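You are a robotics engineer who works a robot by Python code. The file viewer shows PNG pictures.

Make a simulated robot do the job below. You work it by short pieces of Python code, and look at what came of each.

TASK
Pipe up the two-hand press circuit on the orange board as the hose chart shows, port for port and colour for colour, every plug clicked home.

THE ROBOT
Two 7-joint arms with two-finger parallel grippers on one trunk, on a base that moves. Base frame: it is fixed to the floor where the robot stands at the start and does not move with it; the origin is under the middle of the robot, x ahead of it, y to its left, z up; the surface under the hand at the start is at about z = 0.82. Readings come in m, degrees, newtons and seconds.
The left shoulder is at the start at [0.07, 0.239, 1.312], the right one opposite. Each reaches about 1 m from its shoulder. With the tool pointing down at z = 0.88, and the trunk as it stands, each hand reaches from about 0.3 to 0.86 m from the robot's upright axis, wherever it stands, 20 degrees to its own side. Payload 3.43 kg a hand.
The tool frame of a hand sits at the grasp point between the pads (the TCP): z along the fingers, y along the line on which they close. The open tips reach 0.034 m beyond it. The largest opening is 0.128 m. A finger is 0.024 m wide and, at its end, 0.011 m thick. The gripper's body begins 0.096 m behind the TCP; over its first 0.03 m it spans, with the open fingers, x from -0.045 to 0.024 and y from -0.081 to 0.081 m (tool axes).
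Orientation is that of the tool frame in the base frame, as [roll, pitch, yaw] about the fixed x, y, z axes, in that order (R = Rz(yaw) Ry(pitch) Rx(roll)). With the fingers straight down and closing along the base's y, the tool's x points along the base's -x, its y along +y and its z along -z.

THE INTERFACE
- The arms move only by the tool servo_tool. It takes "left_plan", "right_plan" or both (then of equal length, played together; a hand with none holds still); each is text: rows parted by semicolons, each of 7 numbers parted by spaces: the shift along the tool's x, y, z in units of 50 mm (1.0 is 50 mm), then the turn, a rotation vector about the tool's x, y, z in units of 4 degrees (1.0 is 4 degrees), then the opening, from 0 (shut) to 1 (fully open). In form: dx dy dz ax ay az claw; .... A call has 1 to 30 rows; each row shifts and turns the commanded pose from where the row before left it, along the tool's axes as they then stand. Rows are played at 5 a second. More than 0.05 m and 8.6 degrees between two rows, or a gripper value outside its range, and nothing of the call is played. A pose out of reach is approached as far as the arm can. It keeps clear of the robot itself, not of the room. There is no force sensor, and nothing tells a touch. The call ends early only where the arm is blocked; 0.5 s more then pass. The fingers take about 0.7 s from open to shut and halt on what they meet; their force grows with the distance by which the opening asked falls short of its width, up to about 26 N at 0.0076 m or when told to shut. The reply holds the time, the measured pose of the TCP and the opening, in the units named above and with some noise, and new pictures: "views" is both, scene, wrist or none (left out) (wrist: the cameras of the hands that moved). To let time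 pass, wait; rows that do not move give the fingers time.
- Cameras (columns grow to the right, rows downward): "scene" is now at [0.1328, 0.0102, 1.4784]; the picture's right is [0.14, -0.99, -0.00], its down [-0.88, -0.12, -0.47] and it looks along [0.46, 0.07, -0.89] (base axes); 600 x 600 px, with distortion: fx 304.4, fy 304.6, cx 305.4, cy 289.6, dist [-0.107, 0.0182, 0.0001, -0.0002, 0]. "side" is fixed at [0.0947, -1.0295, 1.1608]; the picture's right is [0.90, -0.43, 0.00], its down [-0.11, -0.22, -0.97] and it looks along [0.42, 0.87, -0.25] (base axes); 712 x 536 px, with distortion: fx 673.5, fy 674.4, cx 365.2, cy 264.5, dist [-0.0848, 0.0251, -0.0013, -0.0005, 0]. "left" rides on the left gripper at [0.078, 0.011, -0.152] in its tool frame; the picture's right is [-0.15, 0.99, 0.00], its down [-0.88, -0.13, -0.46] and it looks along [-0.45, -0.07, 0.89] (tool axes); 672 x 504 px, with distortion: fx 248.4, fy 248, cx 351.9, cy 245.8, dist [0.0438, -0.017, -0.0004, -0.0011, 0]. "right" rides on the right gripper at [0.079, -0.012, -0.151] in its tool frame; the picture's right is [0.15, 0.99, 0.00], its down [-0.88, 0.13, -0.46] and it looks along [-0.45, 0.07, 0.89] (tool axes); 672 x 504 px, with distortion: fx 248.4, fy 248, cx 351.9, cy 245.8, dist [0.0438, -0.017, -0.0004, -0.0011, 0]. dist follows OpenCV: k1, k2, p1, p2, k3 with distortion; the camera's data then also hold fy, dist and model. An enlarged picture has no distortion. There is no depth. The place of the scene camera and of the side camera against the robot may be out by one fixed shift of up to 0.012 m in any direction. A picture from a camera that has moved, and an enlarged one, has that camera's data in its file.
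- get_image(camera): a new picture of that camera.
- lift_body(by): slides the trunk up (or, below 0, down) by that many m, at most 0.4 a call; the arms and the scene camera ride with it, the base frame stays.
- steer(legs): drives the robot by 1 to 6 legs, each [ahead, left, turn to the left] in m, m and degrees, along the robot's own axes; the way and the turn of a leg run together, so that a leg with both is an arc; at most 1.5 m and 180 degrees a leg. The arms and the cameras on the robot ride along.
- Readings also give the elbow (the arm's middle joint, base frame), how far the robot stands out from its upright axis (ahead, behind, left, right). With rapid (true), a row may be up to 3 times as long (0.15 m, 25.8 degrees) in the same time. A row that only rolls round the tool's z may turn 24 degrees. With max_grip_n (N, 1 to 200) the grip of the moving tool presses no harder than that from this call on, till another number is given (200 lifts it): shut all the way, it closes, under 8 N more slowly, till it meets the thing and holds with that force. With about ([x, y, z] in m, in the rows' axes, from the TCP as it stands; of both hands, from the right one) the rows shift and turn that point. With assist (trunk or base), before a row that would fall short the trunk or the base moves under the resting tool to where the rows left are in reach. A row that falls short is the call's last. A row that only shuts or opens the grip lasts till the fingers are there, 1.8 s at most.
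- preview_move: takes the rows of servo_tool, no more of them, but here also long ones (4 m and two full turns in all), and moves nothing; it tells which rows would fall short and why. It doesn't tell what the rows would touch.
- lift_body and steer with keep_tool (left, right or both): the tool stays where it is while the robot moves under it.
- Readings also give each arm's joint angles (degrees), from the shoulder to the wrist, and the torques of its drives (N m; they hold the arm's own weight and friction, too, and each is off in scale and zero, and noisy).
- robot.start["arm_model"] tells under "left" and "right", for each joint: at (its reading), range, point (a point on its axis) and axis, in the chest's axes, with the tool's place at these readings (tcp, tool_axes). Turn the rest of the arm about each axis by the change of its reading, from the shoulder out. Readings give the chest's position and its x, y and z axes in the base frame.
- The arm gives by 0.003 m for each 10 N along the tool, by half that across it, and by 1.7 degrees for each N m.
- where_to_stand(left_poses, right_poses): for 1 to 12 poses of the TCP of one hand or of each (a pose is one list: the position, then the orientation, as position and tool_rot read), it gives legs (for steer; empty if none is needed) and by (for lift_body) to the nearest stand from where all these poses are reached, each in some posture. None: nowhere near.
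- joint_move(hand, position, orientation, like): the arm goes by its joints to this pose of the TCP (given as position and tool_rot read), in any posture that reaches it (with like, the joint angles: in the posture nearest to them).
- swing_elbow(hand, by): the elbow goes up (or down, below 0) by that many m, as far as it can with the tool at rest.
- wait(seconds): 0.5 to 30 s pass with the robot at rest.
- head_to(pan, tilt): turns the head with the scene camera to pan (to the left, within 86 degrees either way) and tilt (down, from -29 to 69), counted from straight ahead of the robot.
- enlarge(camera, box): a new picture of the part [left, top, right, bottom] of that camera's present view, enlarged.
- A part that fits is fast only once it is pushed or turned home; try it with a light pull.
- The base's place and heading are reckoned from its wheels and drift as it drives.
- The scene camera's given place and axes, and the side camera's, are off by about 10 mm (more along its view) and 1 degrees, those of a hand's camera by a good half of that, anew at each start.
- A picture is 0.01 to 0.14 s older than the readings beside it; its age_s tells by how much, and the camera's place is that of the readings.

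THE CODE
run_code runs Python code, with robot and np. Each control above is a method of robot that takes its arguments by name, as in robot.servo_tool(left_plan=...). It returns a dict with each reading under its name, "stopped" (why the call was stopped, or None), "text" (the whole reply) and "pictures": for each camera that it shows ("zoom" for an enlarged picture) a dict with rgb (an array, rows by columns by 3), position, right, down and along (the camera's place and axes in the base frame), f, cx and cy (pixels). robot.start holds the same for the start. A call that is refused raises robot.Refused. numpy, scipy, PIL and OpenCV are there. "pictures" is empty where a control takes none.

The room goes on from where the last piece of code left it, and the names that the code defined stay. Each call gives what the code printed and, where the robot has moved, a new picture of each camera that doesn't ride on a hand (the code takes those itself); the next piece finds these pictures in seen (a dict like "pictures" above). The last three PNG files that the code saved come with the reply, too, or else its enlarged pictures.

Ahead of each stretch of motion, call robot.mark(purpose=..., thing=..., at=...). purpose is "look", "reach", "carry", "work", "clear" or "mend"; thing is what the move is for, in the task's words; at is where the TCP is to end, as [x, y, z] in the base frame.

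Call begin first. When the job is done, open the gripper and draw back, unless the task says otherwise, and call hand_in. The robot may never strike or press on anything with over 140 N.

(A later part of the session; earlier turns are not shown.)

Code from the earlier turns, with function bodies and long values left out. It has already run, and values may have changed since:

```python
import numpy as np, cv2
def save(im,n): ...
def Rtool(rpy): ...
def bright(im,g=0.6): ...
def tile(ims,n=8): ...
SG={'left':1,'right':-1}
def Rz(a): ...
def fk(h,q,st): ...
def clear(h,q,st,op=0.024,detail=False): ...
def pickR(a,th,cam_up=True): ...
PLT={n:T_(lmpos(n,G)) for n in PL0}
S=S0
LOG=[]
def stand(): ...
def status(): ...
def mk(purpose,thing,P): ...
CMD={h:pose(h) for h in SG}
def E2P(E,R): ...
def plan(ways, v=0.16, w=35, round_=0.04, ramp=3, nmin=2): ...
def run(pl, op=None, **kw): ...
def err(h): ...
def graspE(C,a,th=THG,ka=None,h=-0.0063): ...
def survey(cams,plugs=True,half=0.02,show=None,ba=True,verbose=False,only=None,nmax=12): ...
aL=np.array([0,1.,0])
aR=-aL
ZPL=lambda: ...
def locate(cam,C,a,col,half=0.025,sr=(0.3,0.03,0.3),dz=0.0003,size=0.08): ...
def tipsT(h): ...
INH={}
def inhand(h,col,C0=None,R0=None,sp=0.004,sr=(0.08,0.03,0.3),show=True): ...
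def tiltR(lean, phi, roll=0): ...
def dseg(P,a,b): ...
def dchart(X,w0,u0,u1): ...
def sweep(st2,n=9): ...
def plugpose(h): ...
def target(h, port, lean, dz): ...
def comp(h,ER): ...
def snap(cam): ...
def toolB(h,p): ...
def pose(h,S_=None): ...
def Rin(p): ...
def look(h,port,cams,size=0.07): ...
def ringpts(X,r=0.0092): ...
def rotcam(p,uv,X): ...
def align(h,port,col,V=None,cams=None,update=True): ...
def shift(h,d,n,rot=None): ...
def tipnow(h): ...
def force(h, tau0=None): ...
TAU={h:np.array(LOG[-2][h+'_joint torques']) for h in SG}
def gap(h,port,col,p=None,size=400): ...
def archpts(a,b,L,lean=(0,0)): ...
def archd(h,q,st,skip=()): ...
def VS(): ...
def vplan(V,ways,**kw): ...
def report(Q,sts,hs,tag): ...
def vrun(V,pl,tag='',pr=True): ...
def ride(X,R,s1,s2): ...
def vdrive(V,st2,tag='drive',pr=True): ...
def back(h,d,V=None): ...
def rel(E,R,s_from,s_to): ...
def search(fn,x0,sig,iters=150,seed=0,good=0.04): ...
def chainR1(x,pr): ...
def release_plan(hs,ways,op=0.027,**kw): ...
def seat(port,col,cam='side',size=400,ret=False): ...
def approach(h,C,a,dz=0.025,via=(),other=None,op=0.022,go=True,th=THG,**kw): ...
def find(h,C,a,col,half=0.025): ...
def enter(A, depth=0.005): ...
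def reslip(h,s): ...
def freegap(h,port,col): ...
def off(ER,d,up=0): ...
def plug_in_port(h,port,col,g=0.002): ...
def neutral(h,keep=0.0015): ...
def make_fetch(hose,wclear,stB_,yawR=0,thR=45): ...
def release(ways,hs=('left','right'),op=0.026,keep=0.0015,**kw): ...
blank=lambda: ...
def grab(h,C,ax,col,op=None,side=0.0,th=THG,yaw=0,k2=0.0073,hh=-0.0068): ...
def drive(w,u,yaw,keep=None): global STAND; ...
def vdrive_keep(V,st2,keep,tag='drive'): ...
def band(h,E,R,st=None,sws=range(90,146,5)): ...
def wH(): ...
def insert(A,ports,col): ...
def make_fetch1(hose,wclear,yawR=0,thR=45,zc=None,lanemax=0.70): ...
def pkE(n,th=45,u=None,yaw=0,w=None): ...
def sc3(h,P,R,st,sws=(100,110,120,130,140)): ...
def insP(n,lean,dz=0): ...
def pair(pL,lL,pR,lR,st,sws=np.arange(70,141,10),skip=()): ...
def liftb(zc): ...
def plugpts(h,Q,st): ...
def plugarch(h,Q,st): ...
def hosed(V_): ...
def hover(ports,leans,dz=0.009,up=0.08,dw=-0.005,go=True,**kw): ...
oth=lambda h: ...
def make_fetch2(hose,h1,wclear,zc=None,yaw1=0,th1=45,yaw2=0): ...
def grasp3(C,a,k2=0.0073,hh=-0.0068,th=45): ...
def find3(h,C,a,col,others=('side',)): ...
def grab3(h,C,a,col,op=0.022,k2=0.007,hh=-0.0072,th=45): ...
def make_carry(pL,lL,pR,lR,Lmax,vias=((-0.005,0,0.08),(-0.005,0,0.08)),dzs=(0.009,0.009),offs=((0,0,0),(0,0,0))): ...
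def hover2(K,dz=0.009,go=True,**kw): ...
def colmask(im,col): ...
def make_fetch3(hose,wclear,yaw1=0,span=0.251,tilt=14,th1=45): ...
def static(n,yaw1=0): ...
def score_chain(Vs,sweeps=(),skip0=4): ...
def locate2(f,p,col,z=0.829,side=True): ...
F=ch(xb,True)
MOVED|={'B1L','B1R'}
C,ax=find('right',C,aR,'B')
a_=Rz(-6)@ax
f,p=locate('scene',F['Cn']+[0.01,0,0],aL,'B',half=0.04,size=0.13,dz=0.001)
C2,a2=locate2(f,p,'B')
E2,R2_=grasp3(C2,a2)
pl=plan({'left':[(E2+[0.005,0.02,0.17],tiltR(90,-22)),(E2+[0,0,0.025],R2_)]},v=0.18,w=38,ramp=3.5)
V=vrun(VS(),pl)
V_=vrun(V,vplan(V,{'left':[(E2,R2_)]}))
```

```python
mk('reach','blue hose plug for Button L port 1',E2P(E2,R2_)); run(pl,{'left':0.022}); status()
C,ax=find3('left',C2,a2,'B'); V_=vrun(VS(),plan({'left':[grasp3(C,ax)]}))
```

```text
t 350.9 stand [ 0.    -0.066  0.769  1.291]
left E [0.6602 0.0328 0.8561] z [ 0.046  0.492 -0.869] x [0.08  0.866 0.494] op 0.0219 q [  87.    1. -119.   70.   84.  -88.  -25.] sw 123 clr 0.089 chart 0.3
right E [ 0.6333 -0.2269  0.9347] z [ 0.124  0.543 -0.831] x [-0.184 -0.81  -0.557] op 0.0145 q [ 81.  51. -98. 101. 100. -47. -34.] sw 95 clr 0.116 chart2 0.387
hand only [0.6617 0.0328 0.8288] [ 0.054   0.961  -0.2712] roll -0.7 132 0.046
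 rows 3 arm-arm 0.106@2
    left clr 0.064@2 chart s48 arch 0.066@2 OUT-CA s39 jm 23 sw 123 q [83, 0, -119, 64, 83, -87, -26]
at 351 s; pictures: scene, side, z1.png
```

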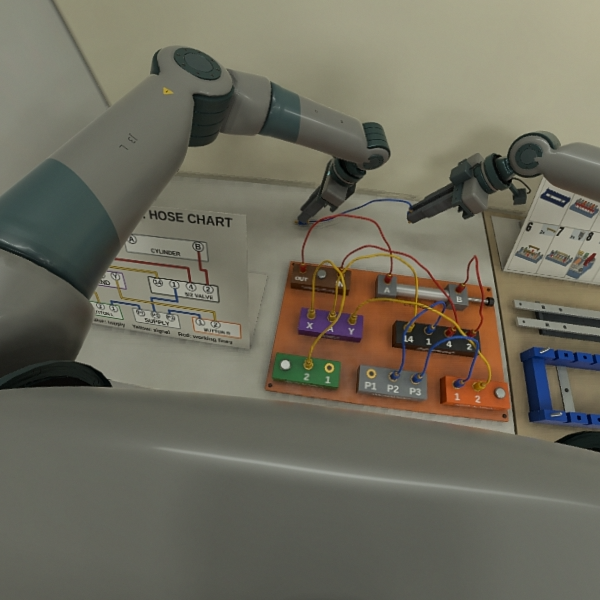

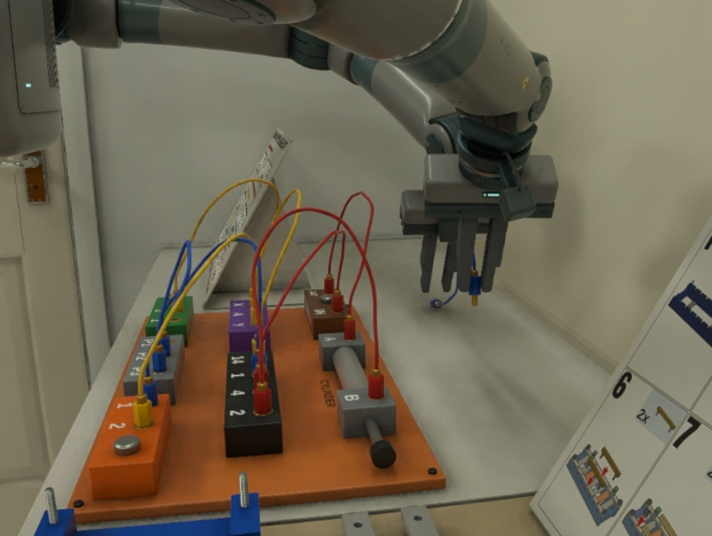

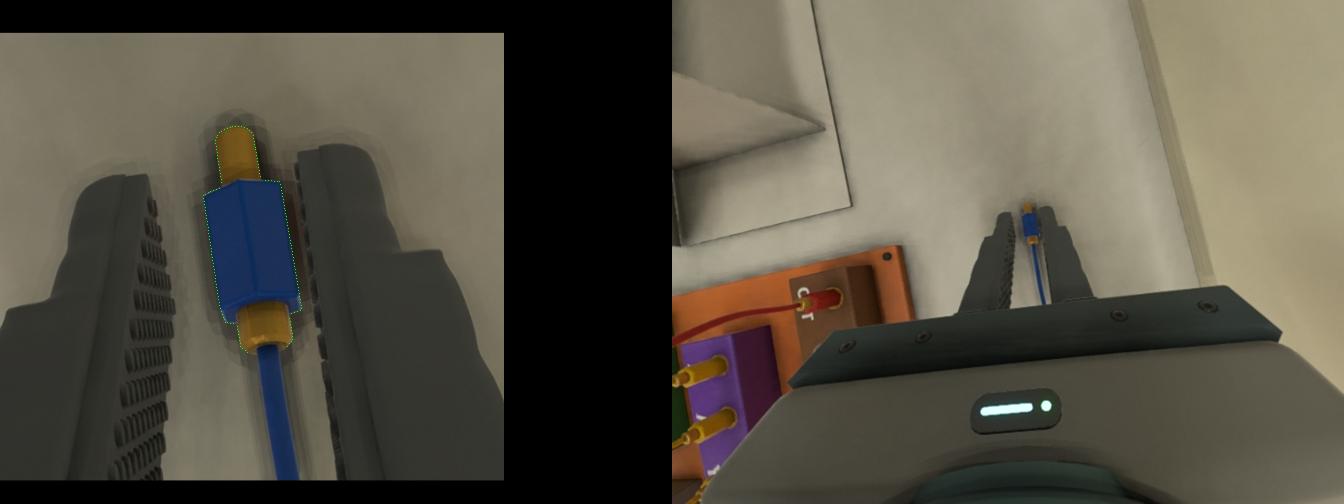

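```python
grab3('left',C,ax,'B',k2=0.0072); status()
VS_=VS()
ch=make_carry('L1',152,'P1',208,0.27,vias=((-0.03,0.012,0.045),(-0.03,-0.012,0.045)))
x0=[-0.33,-0.13,0,0.24,-0.05,1.14,0.24,-0.21,1.14,135,35,225,35]
xb=search(ch,x0,[0.02,0.03,2,0.02,0.02,0.01,0.02,0.02,0.01,10,6,10,6],iters=150,good=0.036); K=ch(xb,True)
```

```text
rows 4 arm-arm 0.105@3
    left clr 0.064@3 chart s48 arch 0.068@3 OUT-CA s39 jm 22 sw 123 q [83, -1, -119, 63, 83, -87, -27]
opening 0.0144 E-target [ 1.1 -0.8  0. ] low 0.8246
left in hand [ 1.02 -0.32 37.15] axis [ 0.7125 -0.0146  0.7015] pitch 45.4 tip [18.17 -0.67 54.03] n 131 rms 0.056
expected [-0.    0.   35.82] K2 along 5.6 K depth 6.9
t 352.7 stand [ 0.    -0.066  0.769  1.291]
left E [0.6628 0.0311 0.8304] z [ 0.023  0.491 -0.871] x [0.052 0.869 0.491] op 0.0144 q [  84.   -0. -119.   65.   83.  -87.  -25.] sw 122 clr 0.067 chart 0.295
right E [ 0.6333 -0.2268  0.9349] z [ 0.124  0.543 -0.831] x [-0.184 -0.81  -0.557] op 0.0145 q [ 82.  51. -98. 101. 100. -47. -34.] sw 95 clr 0.116 chart2 0.387
best 0.036 [-0.33, -0.13, 0.0, 0.24, -0.05, 1.14, 0.24, -0.21, 1.14, 135.0, 35.0, 225.0, 35.0]
lift rows 14 arm-arm 0.108@0
    left clr 0.055@13 lwall s49 arch 0.066@2 OUT-CA s15 jm 16 sw 89 q [99, 45, -89, 128, 77, -65, 43]
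    right clr 0.115@0 chart2 s37 arch 0.087@6 OUT-CA s7 jm 16 sw 95 q [106, 45, -97, 128, 77, -60, 45]
drive rows 11 arm-arm 0.121@0
    left clr 0.055@0 lwall s49 arch 0.057@6 X-L2 s0 jm 16 sw 89 q [99, 45, -89, 128, 77, -65, 43]
    right clr 0.223@0 wall s0 arch 0.078@5 A-V14 s7 jm 16 sw 95 q [106, 45, -97, 128, 77, -60, 45]
hover rows 11 arm-arm 0.041@10
    left clr 0.116@10 board s32 arch 0.007@9 X-L2 s7 jm 10 sw 97 q [68, 37, -99, 124, 18, -66, 75]
    right clr 0.111@10 board s24 arch 0.008@9 P2-V1 s0 jm 10 sw 100 q [70, 36, -102, 123, 19, -62, 80]
plug-arch [0.089 0.031 0.03 ] hose span [0.23 0.22 0.21 0.2  0.19 0.18 0.18 0.17 0.16 0.15 0.15 0.15 0.15 0.14 0.13 0.13 0.12 0.11 0.11 0.09 0.09 0.08]
at 353 s; pictures: scene, side, z1.png
```

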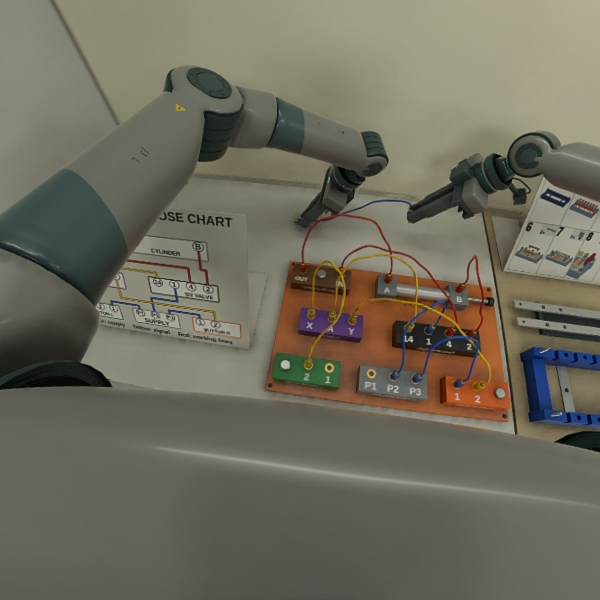

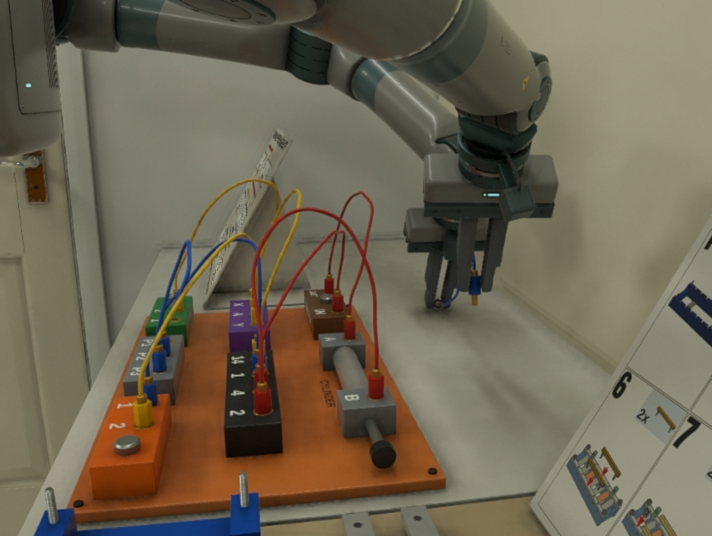

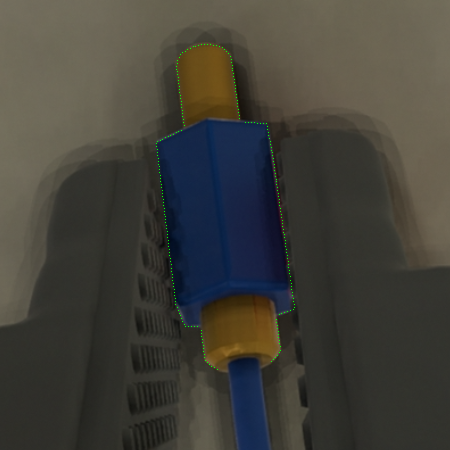

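```python
mk('carry','blue hose Button L port 1-P1',E2P(*K['HR']))
run(plan(K['w1'],v=0.18,w=38)); status(); VV=vdrive(VS(),K['stI'])
drive(*K['stI'][:3]); survey(['scene'],nmax=6); status()
for h in SG: INH[h],_=inhand(h,'B',sp=0.0007,sr=(0.03,0.01,0.3))
hover2(K); status(); PT=K['PT']
AL={h:align(h,PT[h],'B') for h in SG}
save(tile(AL['left']['ims']+AL['right']['ims'],3),'z1')
```

```text
t 356.7 stand [ 0.    -0.066  0.769  1.286]
left E [0.5688 0.0247 1.1412] z [ 0.411 -0.397 -0.821] x [-0.588  0.573 -0.571] op 0.0144 q [104.  45. -93. 129.  78. -63.  45.] sw 92 clr 0.053 lwall 0.25
right E [ 0.5722 -0.1372  1.1402] z [ 0.399  0.412 -0.819] x [-0.571 -0.588 -0.574] op 0.0145 q [105.  45. -94. 129.  78. -62.  45.] sw 93 clr 0.228 wall 0.251
drive rows 11 arm-arm 0.124@0
    left clr 0.053@0 lwall s48 arch 0.063@6 X-L2 s0 jm 15 sw 92 q [104, 45, -93, 129, 78, -63, 45]
    right clr 0.228@0 wall s0 arch 0.082@4 A-V14 s7 jm 15 sw 93 q [105, 45, -94, 129, 78, -62, 45]
scene 2 of 2 L1 P1 | mean offset mm [-4.3  0.7  0. ] sd [0.1 0.  0. ]
t 359.3 stand [-0.331 -0.132 -0.009  1.285]
left E [ 0.2374 -0.044   1.1428] z [ 0.409 -0.4   -0.82 ] x [-0.583  0.577 -0.572] op 0.0144 q [104.  45. -93. 129.  78. -63.  45.] sw 92 clr 0.124 lwall 0.25
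right E [ 0.2387 -0.2065  1.1405] z [ 0.406  0.409 -0.817] x [-0.573 -0.582 -0.576] op 0.0145 q [105.  45. -94. 130.  78. -62.  45.] sw 93 clr 0.355 model 0.249
left in hand [ 1.06 -0.29 37.17] axis [ 0.7219 -0.0124  0.6919] pitch 46.2 tip [18.43 -0.58 53.82] n 122 rms 0.069
right in hand [-1.51 -0.13 38.11] axis [ 0.7231 -0.0343  0.6898] pitch 46.3 tip [15.89 -0.96 54.72] n 131 rms 0.084
 rows 11 arm-arm 0.041@10
    left clr 0.115@10 board s32 arch 0.007@9 X-L2 s7 jm 9 sw 100 q [71, 37, -102, 125, 17, -65, 78]
    right clr 0.112@10 board s24 arch 0.008@9 P2-V1 s0 jm 9 sw 101 q [71, 35, -103, 124, 17, -63, 81]
t 362.6 stand [-0.331 -0.132 -0.009  1.285]
left E [ 0.2718 -0.0787  0.8996] z [ 0.643 -0.332 -0.691] x [-0.608  0.328 -0.723] op 0.0144 q [  70.   36. -102.  125.   17.  -66.   79.] sw 100 clr 0.118 board 0.225
right E [ 0.2679 -0.1662  0.8999] z [ 0.626  0.361 -0.691] x [-0.621 -0.305 -0.722] op 0.0144 q [  70.   37. -101.  125.   17.  -64.   80.] sw 99 clr 0.116 board 0.225
left L1 tip-port mm [-0.63 -0.76  8.82] axis [ 0.012 -0.009 -1.   ] shift [-2.  -0.7  0.4] {'left': 124, 'right': 53, 'side': 26} left(1.1,1.4) right(2.7,3.3) side(-0.3,-0.5)
right P1 tip-port mm [-1.09 -0.85  8.33] axis [-0.01   0.003 -1.   ] shift [-0.3 -0.5 -1.6] {'right': 129, 'left': 7} right(2.7,2.3) left(1.3,1.1) side no ring
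at 363 s; pictures: scene, side, z1.png
```

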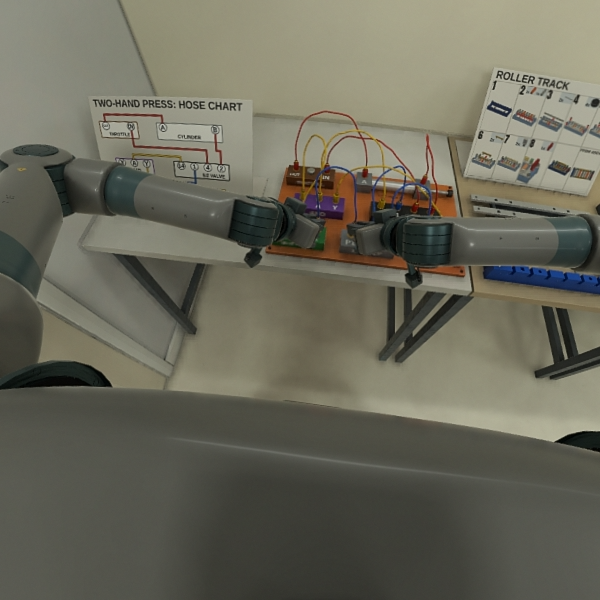

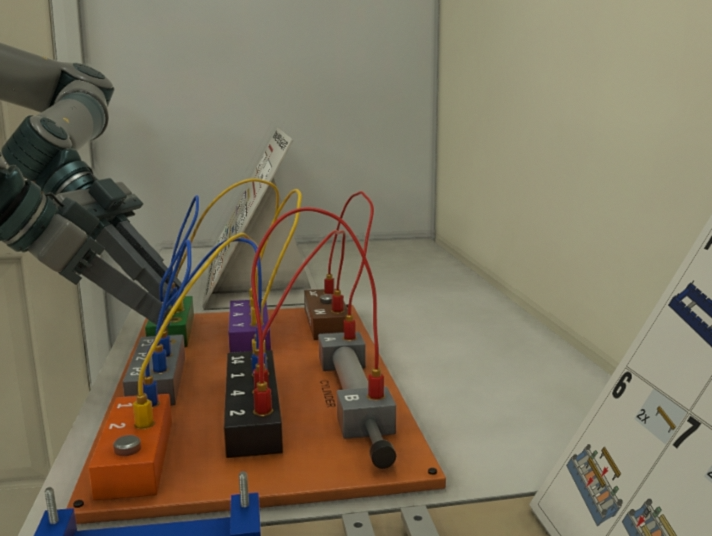

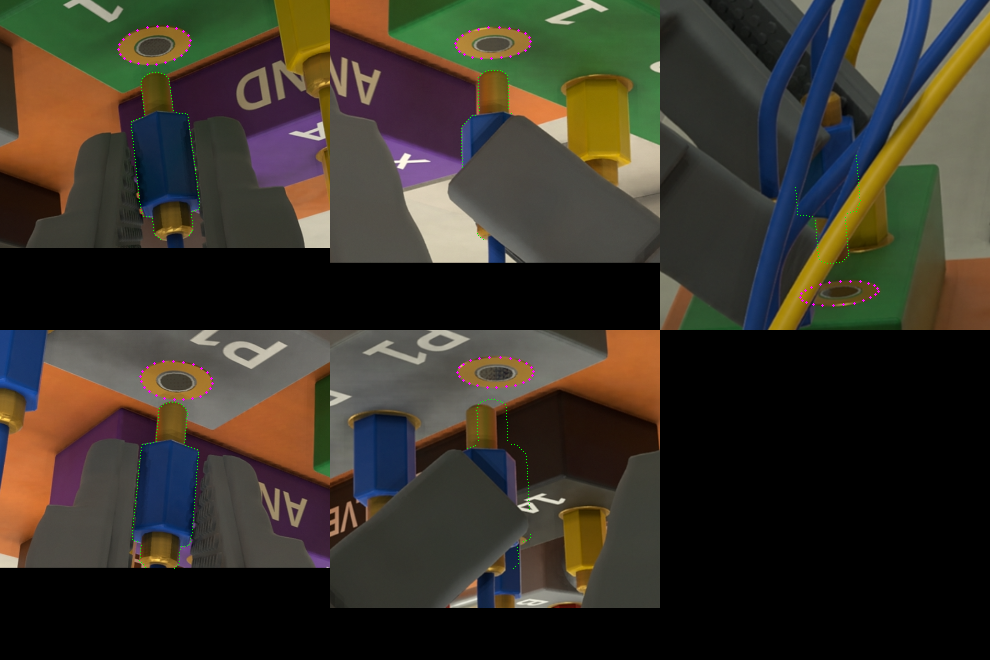

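```python
c,r=INH['right']; vv=c-np.array([0.079,-0.012,-0.151]); vv/=np.linalg.norm(vv); keep=INH['right']
INH['right']=(c-0.003*vv,r); A2=align('right','P1','B'); INH['right']=(c-0.001*vv,r)
save(tile(A2['ims'],3),'z1')
```

```text
right P1 tip-port mm [-3.47 -2.38  9.81] axis [-0.004  0.006 -1.   ] shift [-0.5 -0.6 -1.1] {'right': 124, 'left': 45} right(2.7,2.3) left(1.3,1.1) side no ring
at 363 s; pictures: z1.png
```

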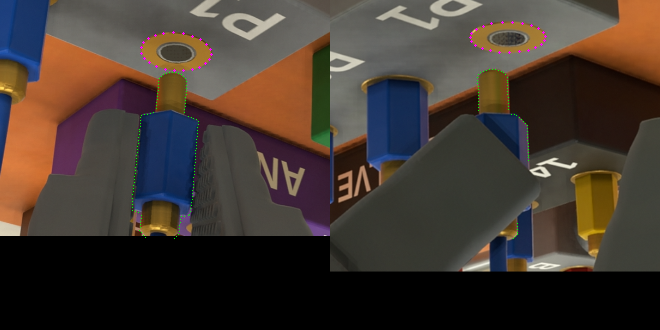

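```python
AL['right']=A2
mk('work','blue hose Button L port 1-P1',E2P(*target('right','P1',208,-0.013)))
ok=insert(AL,PT,'B'); print(ok); status()
```

```text
left L1 gap mm 9.40 (score 0.86) slip 0.05 tilt [-0.002  0.012] plug n 76 F [-0.7  1.2  5.3] err z 1.54
right P1 gap mm 14.60 (score 0.79) slip 0.07 tilt [ 0.01  -0.003] plug n 97 F [-0.7 -2.8 11.9] err z 5.65
NOT ENTERED
False
t 364.1 stand [-0.331 -0.132 -0.009  1.286]
left E [ 0.2719 -0.079   0.8868] z [ 0.64  -0.326 -0.696] x [-0.611  0.334 -0.718] op 0.0144 q [  69.   36. -102.  124.   16.  -65.   78.] sw 100 clr 0.105 board 0.231
right E [ 0.2732 -0.1637  0.889 ] z [ 0.637  0.361 -0.681] x [-0.611 -0.302 -0.732] op 0.0144 q [  68.   36. -101.  123.   15.  -64.   80.] sw 99 clr 0.103 board 0.231
at 364 s; pictures: scene, side, 1335_zoom.png, 1337_zoom.png
```

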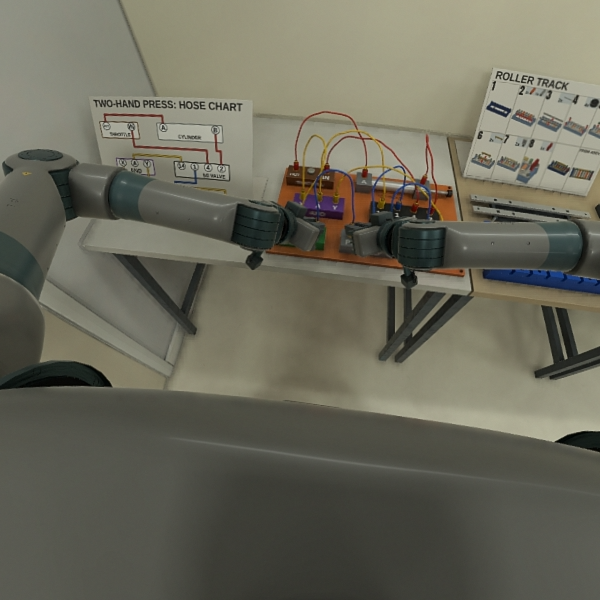

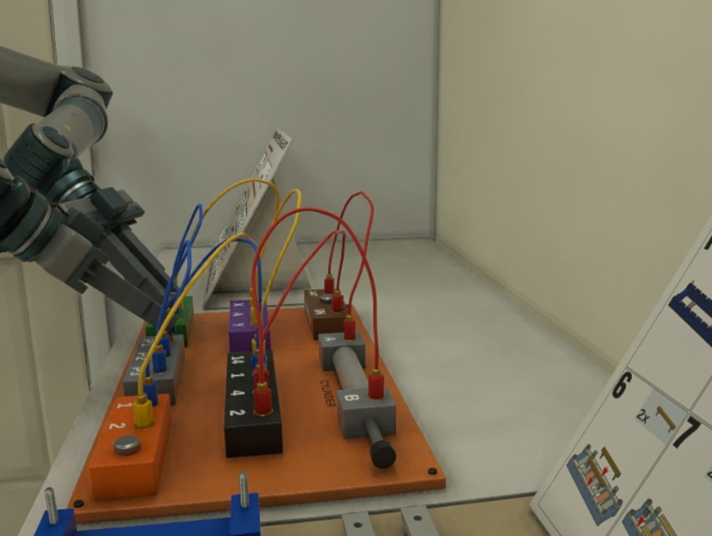

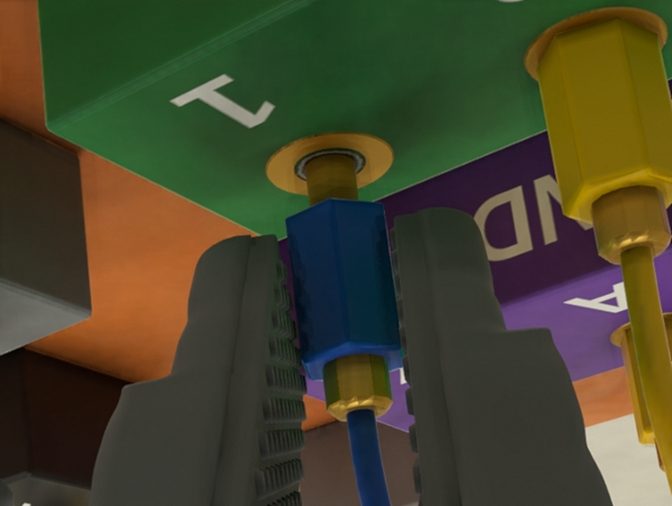

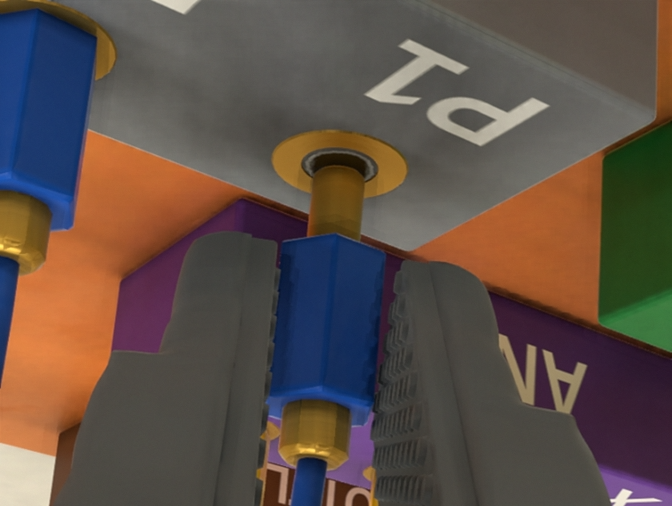

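```python
keep=INH['right']; c,r=keep; res=[]
for s in(0.001,-0.001):
    INH['right']=(c+s*vv,r); res.append(align('right','P1','B'))
INH['right']=keep
save(tile([cv2.resize(i,None,fx=1.6,fy=1.6) for i in res[0]['ims']+res[1]['ims']],2),'z1')
```

```text
right P1 tip-port mm [ 2.    1.45 -0.26] axis [ 0.013  0.014 -1.   ] shift [-3.1 -1.   0.6] {'right': 124, 'left': 36} right(1.7,0.2) left(1.0,-0.1) side no ring
right P1 tip-port mm [ 2.01  1.45 -0.28] axis [ 0.014  0.014 -1.   ] shift [-1.6 -0.  -0.1] {'right': 122, 'left': 37} right(1.7,0.2) left(1.0,-0.1) side no ring
at 364 s; pictures: z1.png
```

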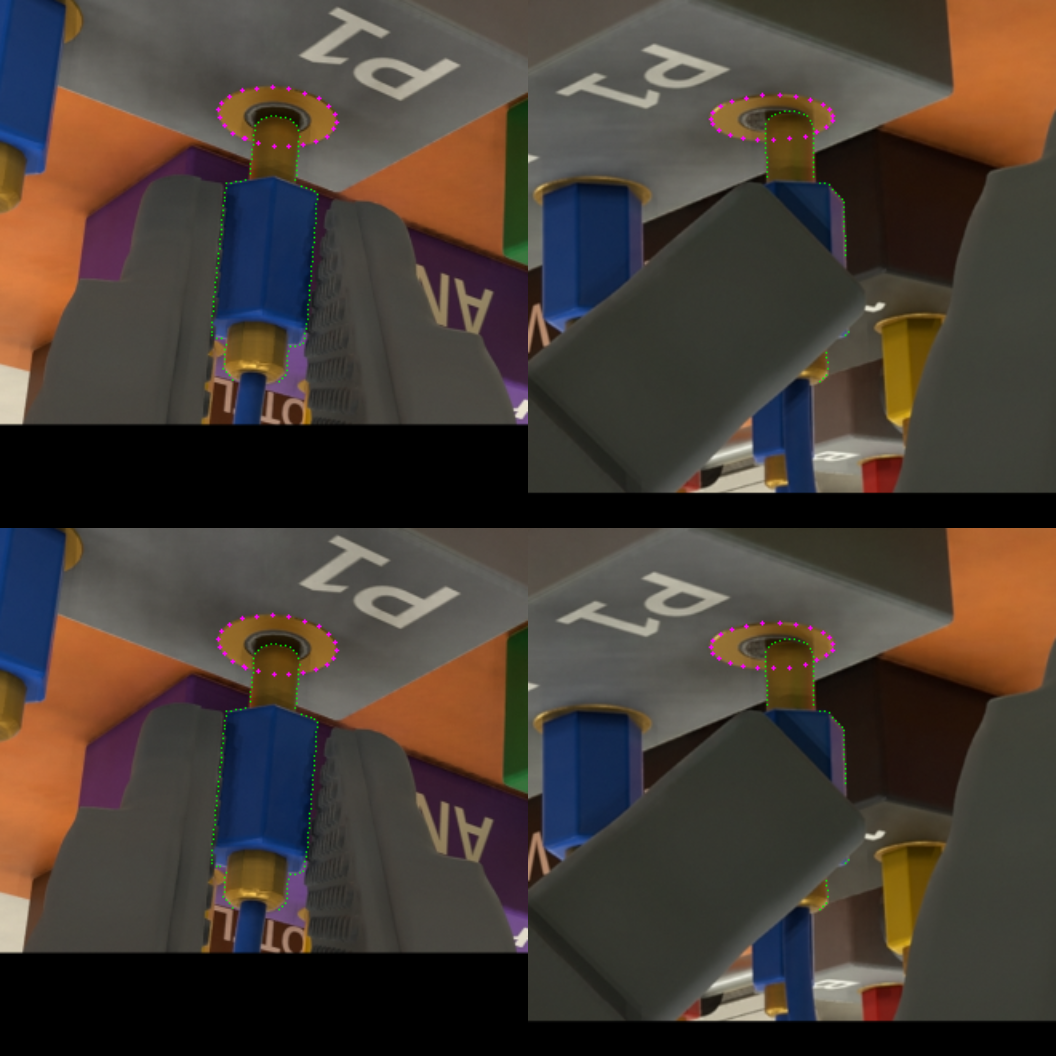

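```python
d=res[1]['d']; mk('mend','blue hose plug for P1',CMD['right'][0]+[-d[0],-d[1],0.0085])
old=CMD['right']; p1=shift('right',[-d[0]*0.2,-d[1]*0.2,0.007],2); CMD['right']=p1[-1]; p2=shift('right',[-d[0]*0.8,-d[1]*0.8,0.0015],2); CMD['right']=old
run({'right':p1+p2})
INH['right']=(c-0.0012*vv,r); A2=align('right','P1','B'); print(err('right'))
save(tile([cv2.resize(i,None,fx=1.6,fy=1.6) for i in A2['ims']],2),'z1')
```

```text
right P1 tip-port mm [0.46 0.86 2.96] axis [ 0.002  0.011 -1.   ] shift [-1.3 -0.3  0.2] {'right': 128, 'left': 45} right(1.0,0.2) left(-1.9,1.3) side no ring
(array([2.81, 1.01, 0.12]), array([0.13, 0.  , 0.03]))
at 365 s; pictures: scene, side, z1.png
```

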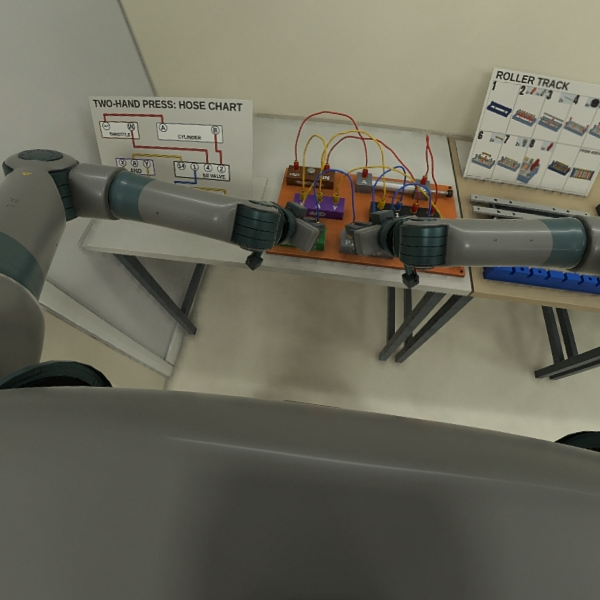

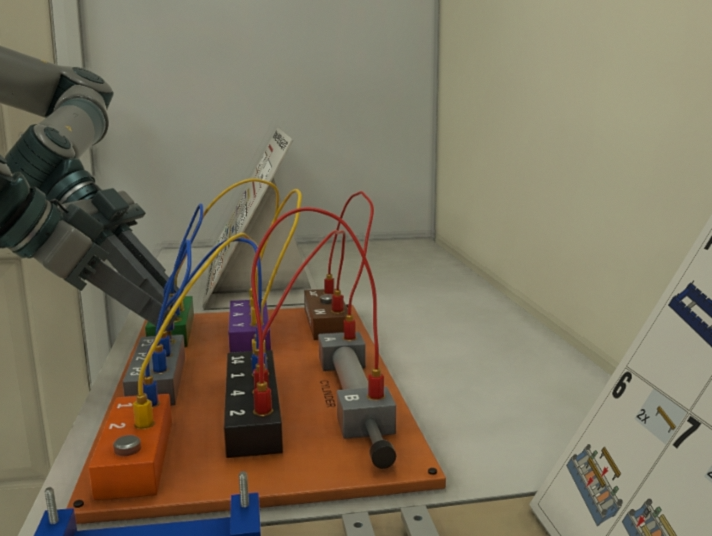

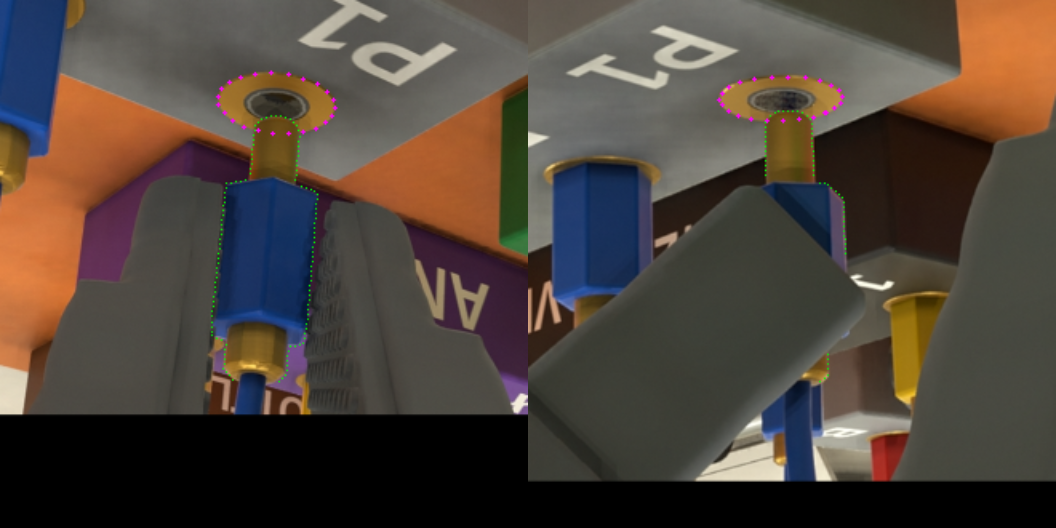

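```python
d=A2['d']; mk('work','blue hose Button L port 1-P1',E2P(*target('right','P1',208,-0.013)))
TAU['right']=np.array(S['right_joint torques'])
old=CMD['right']; p1=shift('right',[-d[0]-0.0003,-d[1],-0.001],1); CMD['right']=p1[-1]; p2=shift('right',[0,0,-(d[2]-0.001)-0.006],3); CMD['right']=old
run({'right':p1+p2})
g={}
for h in SG: g[h],im=gap(h,PT[h],'B')
if max(g.values())<0.0118:
    run({h:shift(h,[0,0,-(g[h]-0.0008+0.0065)],4) for h in SG}); ims=[]
    for h in SG: g[h],im=gap(h,PT[h],'B'); ims.append(bright(im,0.7))
    save(tile(ims,2),'z1')
else: print('not entered'); save(im,'z1')
status()
```

```text
left L1 gap mm 7.65 (score 0.87) slip 0.04 tilt [-0.006  0.011] plug n 74 F [ 2.7 -1.8 -0.2] err z -1.09
right P1 gap mm 8.80 (score 0.60) slip 0.07 tilt [ 0.014 -0.003] plug n 97 F [-0.2 -0.6  5.9] err z 2.74
left L1 gap mm 0.55 (score 0.56) slip -0.03 tilt [0.004 0.   ] plug n 77 F [-3.7  1.6 15.2] err z 4.93
right P1 gap mm 0.40 (score 0.58) slip -0.06 tilt [0.028 0.002] plug n 98 F [ 0.3 -3.  17. ] err z 8.26
t 367.4 stand [-0.331 -0.132 -0.009  1.285]
left E [ 0.2726 -0.0796  0.8769] z [ 0.642 -0.331 -0.691] x [-0.607  0.332 -0.722] op 0.0144 q [  68.   36. -102.  122.   15.  -64.   78.] sw 100 clr 0.093 board 0.234
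right E [ 0.2713 -0.1647  0.8767] z [ 0.643  0.365 -0.674] x [-0.605 -0.298 -0.739] op 0.0144 q [  67.   36. -102.  122.   12.  -62.   80.] sw 100 clr 0.089 board 0.233
at 367 s; pictures: scene, side, z1.png
```

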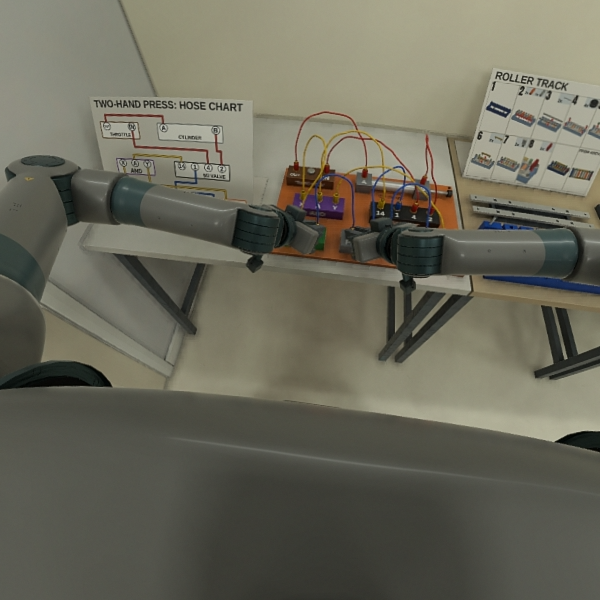

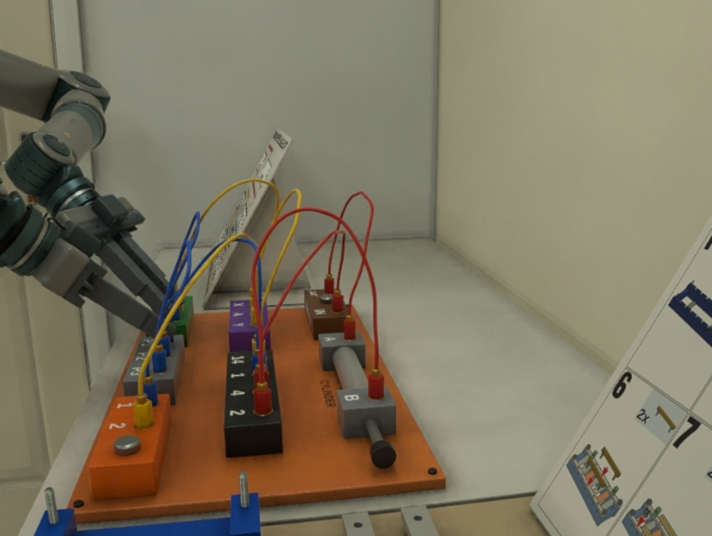

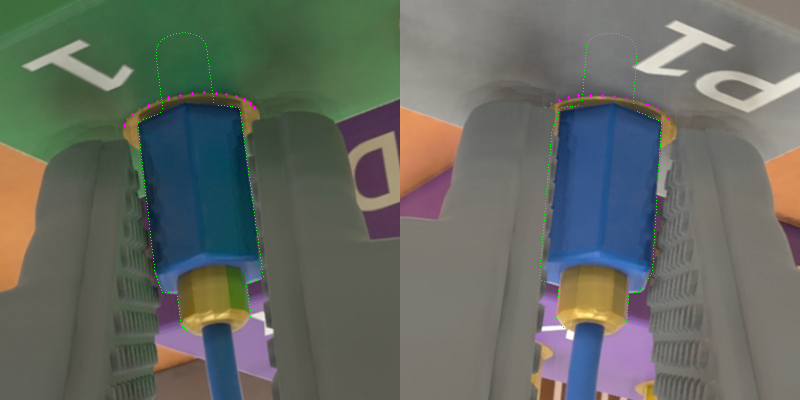

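```python
import linecache
ks=[k for k in linecache.cache if k.startswith('code')]; ks.sort(key=lambda k:int(k[4:])); print(len(ks),ks[:3],ks[-3:])
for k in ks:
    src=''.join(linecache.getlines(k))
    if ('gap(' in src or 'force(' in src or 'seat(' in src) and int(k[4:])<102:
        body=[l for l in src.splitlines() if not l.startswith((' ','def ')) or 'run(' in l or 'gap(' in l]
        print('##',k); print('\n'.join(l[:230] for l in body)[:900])
```

```text
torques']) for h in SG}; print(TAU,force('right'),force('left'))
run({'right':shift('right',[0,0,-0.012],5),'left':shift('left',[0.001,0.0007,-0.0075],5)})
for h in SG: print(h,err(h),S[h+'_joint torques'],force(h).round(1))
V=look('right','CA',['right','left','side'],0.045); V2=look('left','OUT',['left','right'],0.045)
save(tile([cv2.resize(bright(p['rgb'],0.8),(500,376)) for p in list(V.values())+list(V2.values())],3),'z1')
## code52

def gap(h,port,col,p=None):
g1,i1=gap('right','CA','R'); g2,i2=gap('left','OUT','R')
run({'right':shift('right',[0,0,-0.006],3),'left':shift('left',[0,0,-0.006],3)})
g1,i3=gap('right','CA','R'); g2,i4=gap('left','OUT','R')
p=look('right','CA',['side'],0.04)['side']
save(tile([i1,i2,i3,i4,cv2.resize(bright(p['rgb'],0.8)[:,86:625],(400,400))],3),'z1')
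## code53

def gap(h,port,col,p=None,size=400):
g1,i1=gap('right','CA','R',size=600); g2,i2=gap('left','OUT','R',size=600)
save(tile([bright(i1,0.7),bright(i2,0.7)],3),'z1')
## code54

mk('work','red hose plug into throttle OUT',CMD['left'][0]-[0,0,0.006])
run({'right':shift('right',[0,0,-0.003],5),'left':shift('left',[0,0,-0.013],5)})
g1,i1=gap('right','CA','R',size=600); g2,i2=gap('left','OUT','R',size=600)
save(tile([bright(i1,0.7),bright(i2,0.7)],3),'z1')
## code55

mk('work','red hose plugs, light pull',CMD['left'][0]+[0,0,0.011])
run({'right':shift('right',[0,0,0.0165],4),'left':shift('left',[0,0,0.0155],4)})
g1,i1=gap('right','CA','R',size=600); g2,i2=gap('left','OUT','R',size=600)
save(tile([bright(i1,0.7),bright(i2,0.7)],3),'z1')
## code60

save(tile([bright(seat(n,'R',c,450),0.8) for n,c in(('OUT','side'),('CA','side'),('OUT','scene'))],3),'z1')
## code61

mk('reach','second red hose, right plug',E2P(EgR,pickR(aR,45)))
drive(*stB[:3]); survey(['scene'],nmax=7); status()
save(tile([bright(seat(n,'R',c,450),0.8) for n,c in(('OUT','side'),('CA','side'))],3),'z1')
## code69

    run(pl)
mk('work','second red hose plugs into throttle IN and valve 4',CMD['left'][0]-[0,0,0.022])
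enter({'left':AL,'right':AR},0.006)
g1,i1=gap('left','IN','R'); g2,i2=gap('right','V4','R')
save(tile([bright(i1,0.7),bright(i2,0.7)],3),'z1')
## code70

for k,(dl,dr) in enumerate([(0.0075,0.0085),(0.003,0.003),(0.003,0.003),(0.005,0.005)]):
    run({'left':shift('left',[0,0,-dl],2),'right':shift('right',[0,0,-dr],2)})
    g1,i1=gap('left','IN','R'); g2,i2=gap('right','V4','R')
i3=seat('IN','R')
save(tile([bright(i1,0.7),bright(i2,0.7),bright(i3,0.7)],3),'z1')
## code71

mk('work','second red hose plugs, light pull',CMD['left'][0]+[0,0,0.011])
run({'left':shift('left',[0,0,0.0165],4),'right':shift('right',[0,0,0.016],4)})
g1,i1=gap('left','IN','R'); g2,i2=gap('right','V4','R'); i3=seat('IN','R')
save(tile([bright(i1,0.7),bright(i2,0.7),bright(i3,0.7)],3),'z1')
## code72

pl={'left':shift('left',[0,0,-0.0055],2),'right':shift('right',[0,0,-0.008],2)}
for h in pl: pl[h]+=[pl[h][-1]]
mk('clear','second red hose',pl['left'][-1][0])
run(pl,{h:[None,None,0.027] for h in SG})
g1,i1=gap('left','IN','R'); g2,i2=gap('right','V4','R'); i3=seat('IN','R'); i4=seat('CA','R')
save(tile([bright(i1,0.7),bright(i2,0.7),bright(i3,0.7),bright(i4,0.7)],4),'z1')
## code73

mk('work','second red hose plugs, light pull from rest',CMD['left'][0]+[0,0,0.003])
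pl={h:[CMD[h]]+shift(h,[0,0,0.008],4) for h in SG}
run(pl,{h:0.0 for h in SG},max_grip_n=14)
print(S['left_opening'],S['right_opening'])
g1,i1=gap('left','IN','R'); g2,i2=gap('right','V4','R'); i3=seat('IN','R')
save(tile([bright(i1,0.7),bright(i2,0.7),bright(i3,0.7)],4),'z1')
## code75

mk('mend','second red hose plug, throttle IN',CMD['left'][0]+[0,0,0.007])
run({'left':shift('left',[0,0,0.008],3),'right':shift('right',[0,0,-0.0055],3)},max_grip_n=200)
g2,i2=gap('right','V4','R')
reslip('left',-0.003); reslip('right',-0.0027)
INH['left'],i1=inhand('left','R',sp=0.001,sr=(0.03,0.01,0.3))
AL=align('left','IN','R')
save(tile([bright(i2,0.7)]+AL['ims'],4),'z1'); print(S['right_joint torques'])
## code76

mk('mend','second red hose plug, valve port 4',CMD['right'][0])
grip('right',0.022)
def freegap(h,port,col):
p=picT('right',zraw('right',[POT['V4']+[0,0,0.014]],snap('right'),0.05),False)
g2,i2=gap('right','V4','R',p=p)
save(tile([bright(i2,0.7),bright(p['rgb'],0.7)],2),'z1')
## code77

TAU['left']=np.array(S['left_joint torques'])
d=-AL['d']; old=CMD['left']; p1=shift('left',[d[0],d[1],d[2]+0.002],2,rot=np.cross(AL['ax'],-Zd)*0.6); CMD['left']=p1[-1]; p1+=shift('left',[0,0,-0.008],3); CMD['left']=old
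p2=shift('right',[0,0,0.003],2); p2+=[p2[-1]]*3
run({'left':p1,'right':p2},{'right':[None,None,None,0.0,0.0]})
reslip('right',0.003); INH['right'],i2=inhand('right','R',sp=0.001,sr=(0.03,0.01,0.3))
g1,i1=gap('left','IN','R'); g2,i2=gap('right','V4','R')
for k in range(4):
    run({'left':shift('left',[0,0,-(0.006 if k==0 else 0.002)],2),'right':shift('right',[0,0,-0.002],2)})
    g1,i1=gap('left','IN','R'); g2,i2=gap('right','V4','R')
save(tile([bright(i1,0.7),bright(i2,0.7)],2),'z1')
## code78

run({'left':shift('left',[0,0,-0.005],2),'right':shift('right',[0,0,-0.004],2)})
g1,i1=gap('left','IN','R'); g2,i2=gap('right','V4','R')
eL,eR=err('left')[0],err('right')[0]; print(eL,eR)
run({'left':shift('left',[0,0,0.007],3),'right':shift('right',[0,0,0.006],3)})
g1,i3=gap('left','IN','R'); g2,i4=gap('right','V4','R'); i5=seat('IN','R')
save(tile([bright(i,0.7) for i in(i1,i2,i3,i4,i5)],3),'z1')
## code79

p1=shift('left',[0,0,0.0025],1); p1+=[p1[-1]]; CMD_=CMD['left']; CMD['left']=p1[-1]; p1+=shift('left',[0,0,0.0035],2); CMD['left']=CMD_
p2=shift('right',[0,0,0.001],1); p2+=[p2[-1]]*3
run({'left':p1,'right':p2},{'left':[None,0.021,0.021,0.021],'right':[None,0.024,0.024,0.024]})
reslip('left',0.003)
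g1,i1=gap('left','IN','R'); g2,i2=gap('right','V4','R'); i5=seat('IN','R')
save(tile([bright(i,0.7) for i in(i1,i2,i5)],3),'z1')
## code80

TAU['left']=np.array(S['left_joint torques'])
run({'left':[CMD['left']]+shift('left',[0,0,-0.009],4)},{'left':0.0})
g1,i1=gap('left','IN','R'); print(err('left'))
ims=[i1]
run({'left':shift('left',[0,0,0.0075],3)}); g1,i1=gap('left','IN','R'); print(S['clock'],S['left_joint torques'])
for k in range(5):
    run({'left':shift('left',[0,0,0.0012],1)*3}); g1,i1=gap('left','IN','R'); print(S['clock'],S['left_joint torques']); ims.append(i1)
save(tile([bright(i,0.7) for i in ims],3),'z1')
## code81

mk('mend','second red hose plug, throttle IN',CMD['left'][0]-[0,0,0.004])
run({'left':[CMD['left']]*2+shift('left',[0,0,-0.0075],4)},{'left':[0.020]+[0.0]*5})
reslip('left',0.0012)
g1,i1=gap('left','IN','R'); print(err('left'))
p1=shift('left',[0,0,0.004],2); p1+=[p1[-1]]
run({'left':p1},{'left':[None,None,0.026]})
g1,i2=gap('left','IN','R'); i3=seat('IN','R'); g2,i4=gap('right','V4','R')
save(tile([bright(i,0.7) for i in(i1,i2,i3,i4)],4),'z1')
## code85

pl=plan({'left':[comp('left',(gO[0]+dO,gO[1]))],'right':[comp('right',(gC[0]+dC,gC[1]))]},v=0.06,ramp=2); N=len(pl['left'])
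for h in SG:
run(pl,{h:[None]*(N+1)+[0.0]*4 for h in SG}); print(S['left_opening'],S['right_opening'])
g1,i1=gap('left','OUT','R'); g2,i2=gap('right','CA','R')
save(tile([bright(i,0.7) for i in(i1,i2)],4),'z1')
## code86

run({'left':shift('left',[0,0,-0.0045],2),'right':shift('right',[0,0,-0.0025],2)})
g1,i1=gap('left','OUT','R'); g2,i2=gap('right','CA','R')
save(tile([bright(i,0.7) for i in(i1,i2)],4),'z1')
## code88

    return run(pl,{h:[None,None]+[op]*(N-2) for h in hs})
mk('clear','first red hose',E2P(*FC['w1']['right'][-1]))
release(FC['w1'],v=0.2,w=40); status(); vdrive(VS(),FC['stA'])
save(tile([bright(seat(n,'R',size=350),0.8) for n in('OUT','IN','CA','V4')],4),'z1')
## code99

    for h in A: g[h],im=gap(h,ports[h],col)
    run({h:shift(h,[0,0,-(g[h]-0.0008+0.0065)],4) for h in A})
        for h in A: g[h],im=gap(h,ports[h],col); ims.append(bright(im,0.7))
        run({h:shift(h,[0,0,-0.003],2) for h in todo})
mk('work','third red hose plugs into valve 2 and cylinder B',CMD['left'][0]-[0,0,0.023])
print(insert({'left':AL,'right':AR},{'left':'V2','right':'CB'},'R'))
at 367 s; pictures: none, as the robot has not moved
```

```python
print(list(LOG[-1].keys()))
def forceq(h,L,tau0):
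    q=np.array(L[h+'_joint angles']) if h+'_joint angles' in L else None
    st=(0,0,0,1.35); F0_=fk(h,q,st); pt=lambda F:F['P'][0]+F['R'][0]@np.array([0.008,0,0.044]); J=[]
    for j in range(7):
        d=np.zeros(7); d[j]=0.01; J.append((pt(fk(h,q+d,st))-pt(F0_))/np.radians(0.01))
    J=np.array(J); dt=np.array(L[h+'_joint torques'])-tau0; w=1/np.array([1.5,1.5,0.8,0.8,0.2,0.2,0.2])
    return -np.linalg.lstsq(J*w[:,None],dt*w,rcond=None)[0]
for i,L in enumerate(LOG):
    if 30<L['clock']<112:
        z={h:(np.array(L[h+'_position'])+Rtool(L[h+'_tool_rot'])[:,2]*0.034)[2] for h in SG}
        print(i,'%.1f'%L['clock'],'zL %.4f zR %.4f'%(z['left'],z['right']),'op %.4f %.4f'%(L['left_opening'],L['right_opening']))
```

```text
['stopped', 'text', 'clock', 'left_position', 'left_tool_rot', 'left_opening', 'left_joint angles', 'left_joint torques', 'left_elbow', 'right_position', 'right_tool_rot', 'right_opening', 'right_joint angles', 'right_joint torques', 'right_elbow', 'trunk travel left (down, up)', 'robot x, y, heading', 'stands out', 'chest position', 'chest axes', 'head pan, tilt', "right joints allow a turn about the tool's z of", "left joints allow a turn about the tool's z of"]
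12 32.4 zL 1.0091 zR 1.0080 op 0.0145 0.0150
13 35.3 zL 0.8954 zR 0.8962 op 0.0145 0.0150
14 36.6 zL 0.8890 zR 0.8848 op 0.0145 0.0150
15 37.9 zL 0.8836 zR 0.8777 op 0.0145 0.0150
16 38.8 zL 0.8794 zR 0.8736 op 0.0145 0.0150
17 40.1 zL 0.8738 zR 0.8735 op 0.0145 0.0150
18 41.2 zL 0.8730 zR 0.8746 op 0.0145 0.0150
19 47.3 zL 1.1563 zR 1.0178 op 0.0267 0.0267
20 49.6 zL 1.1542 zR 1.0175 op 0.0267 0.0267
21 51.7 zL 1.1549 zR 0.8513 op 0.0267 0.0216
22 53.3 zL 1.1548 zR 0.8278 op 0.0267 0.0146
23 57.1 zL 0.8709 zR 0.9578 op 0.0213 0.0146
24 59.2 zL 0.8289 zR 0.9577 op 0.0146 0.0146
25 61.4 zL 0.9810 zR 0.9864 op 0.0146 0.0146
26 64.0 zL 0.9819 zR 0.9876 op 0.0146 0.0146
27 68.3 zL 0.8964 zR 0.8957 op 0.0146 0.0146
28 70.1 zL 0.8821 zR 0.8834 op 0.0146 0.0146
29 70.9 zL 0.8808 zR 0.8789 op 0.0146 0.0146
30 71.6 zL 0.8752 zR 0.8753 op 0.0146 0.0146
31 72.2 zL 0.8751 zR 0.8752 op 0.0146 0.0146
32 73.0 zL 0.8735 zR 0.8738 op 0.0148 0.0147
33 74.1 zL 0.8750 zR 0.8723 op 0.0145 0.0146
34 75.7 zL 0.8742 zR 0.8719 op 0.0265 0.0268
35 78.1 zL 0.8823 zR 0.8754 op 0.0149 0.0149
36 79.1 zL 0.8885 zR 0.8754 op 0.0146 0.0148
37 79.7 zL 0.8881 zR 0.8728 op 0.0146 0.0217
38 81.1 zL 0.8804 zR 0.8762 op 0.0146 0.0150
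39 82.1 zL 0.8765 zR 0.8760 op 0.0146 0.0150
40 82.6 zL 0.8763 zR 0.8762 op 0.0146 0.0150
41 83.3 zL 0.8758 zR 0.8740 op 0.0146 0.0149
42 84.0 zL 0.8726 zR 0.8734 op 0.0146 0.0149
43 84.7 zL 0.8725 zR 0.8734 op 0.0146 0.0150
44 85.4 zL 0.8725 zR 0.8734 op 0.0146 0.0149
45 86.9 zL 0.8749 zR 0.8715 op 0.0206 0.0234
46 88.7 zL 0.8739 zR 0.8716 op 0.0147 0.0232
47 89.9 zL 0.8740 zR 0.8716 op 0.0147 0.0234
48 90.6 zL 0.8744 zR 0.8716 op 0.0147 0.0234
49 91.3 zL 0.8746 zR 0.8716 op 0.0147 0.0234
50 92.0 zL 0.8762 zR 0.8716 op 0.0147 0.0234
51 93.8 zL 0.8768 zR 0.8716 op 0.0147 0.0231
52 94.7 zL 0.8737 zR 0.8716 op 0.0259 0.0234
53 101.2 zL 0.8949 zR 0.8935 op 0.0259 0.0236
54 104.0 zL 0.8763 zR 0.8773 op 0.0146 0.0131
55 104.6 zL 0.8755 zR 0.8771 op 0.0146 0.0131
56 111.4 zL 1.1457 zR 1.1068 op 0.0256 0.0260
at 367 s; pictures: none, as the robot has not moved
```

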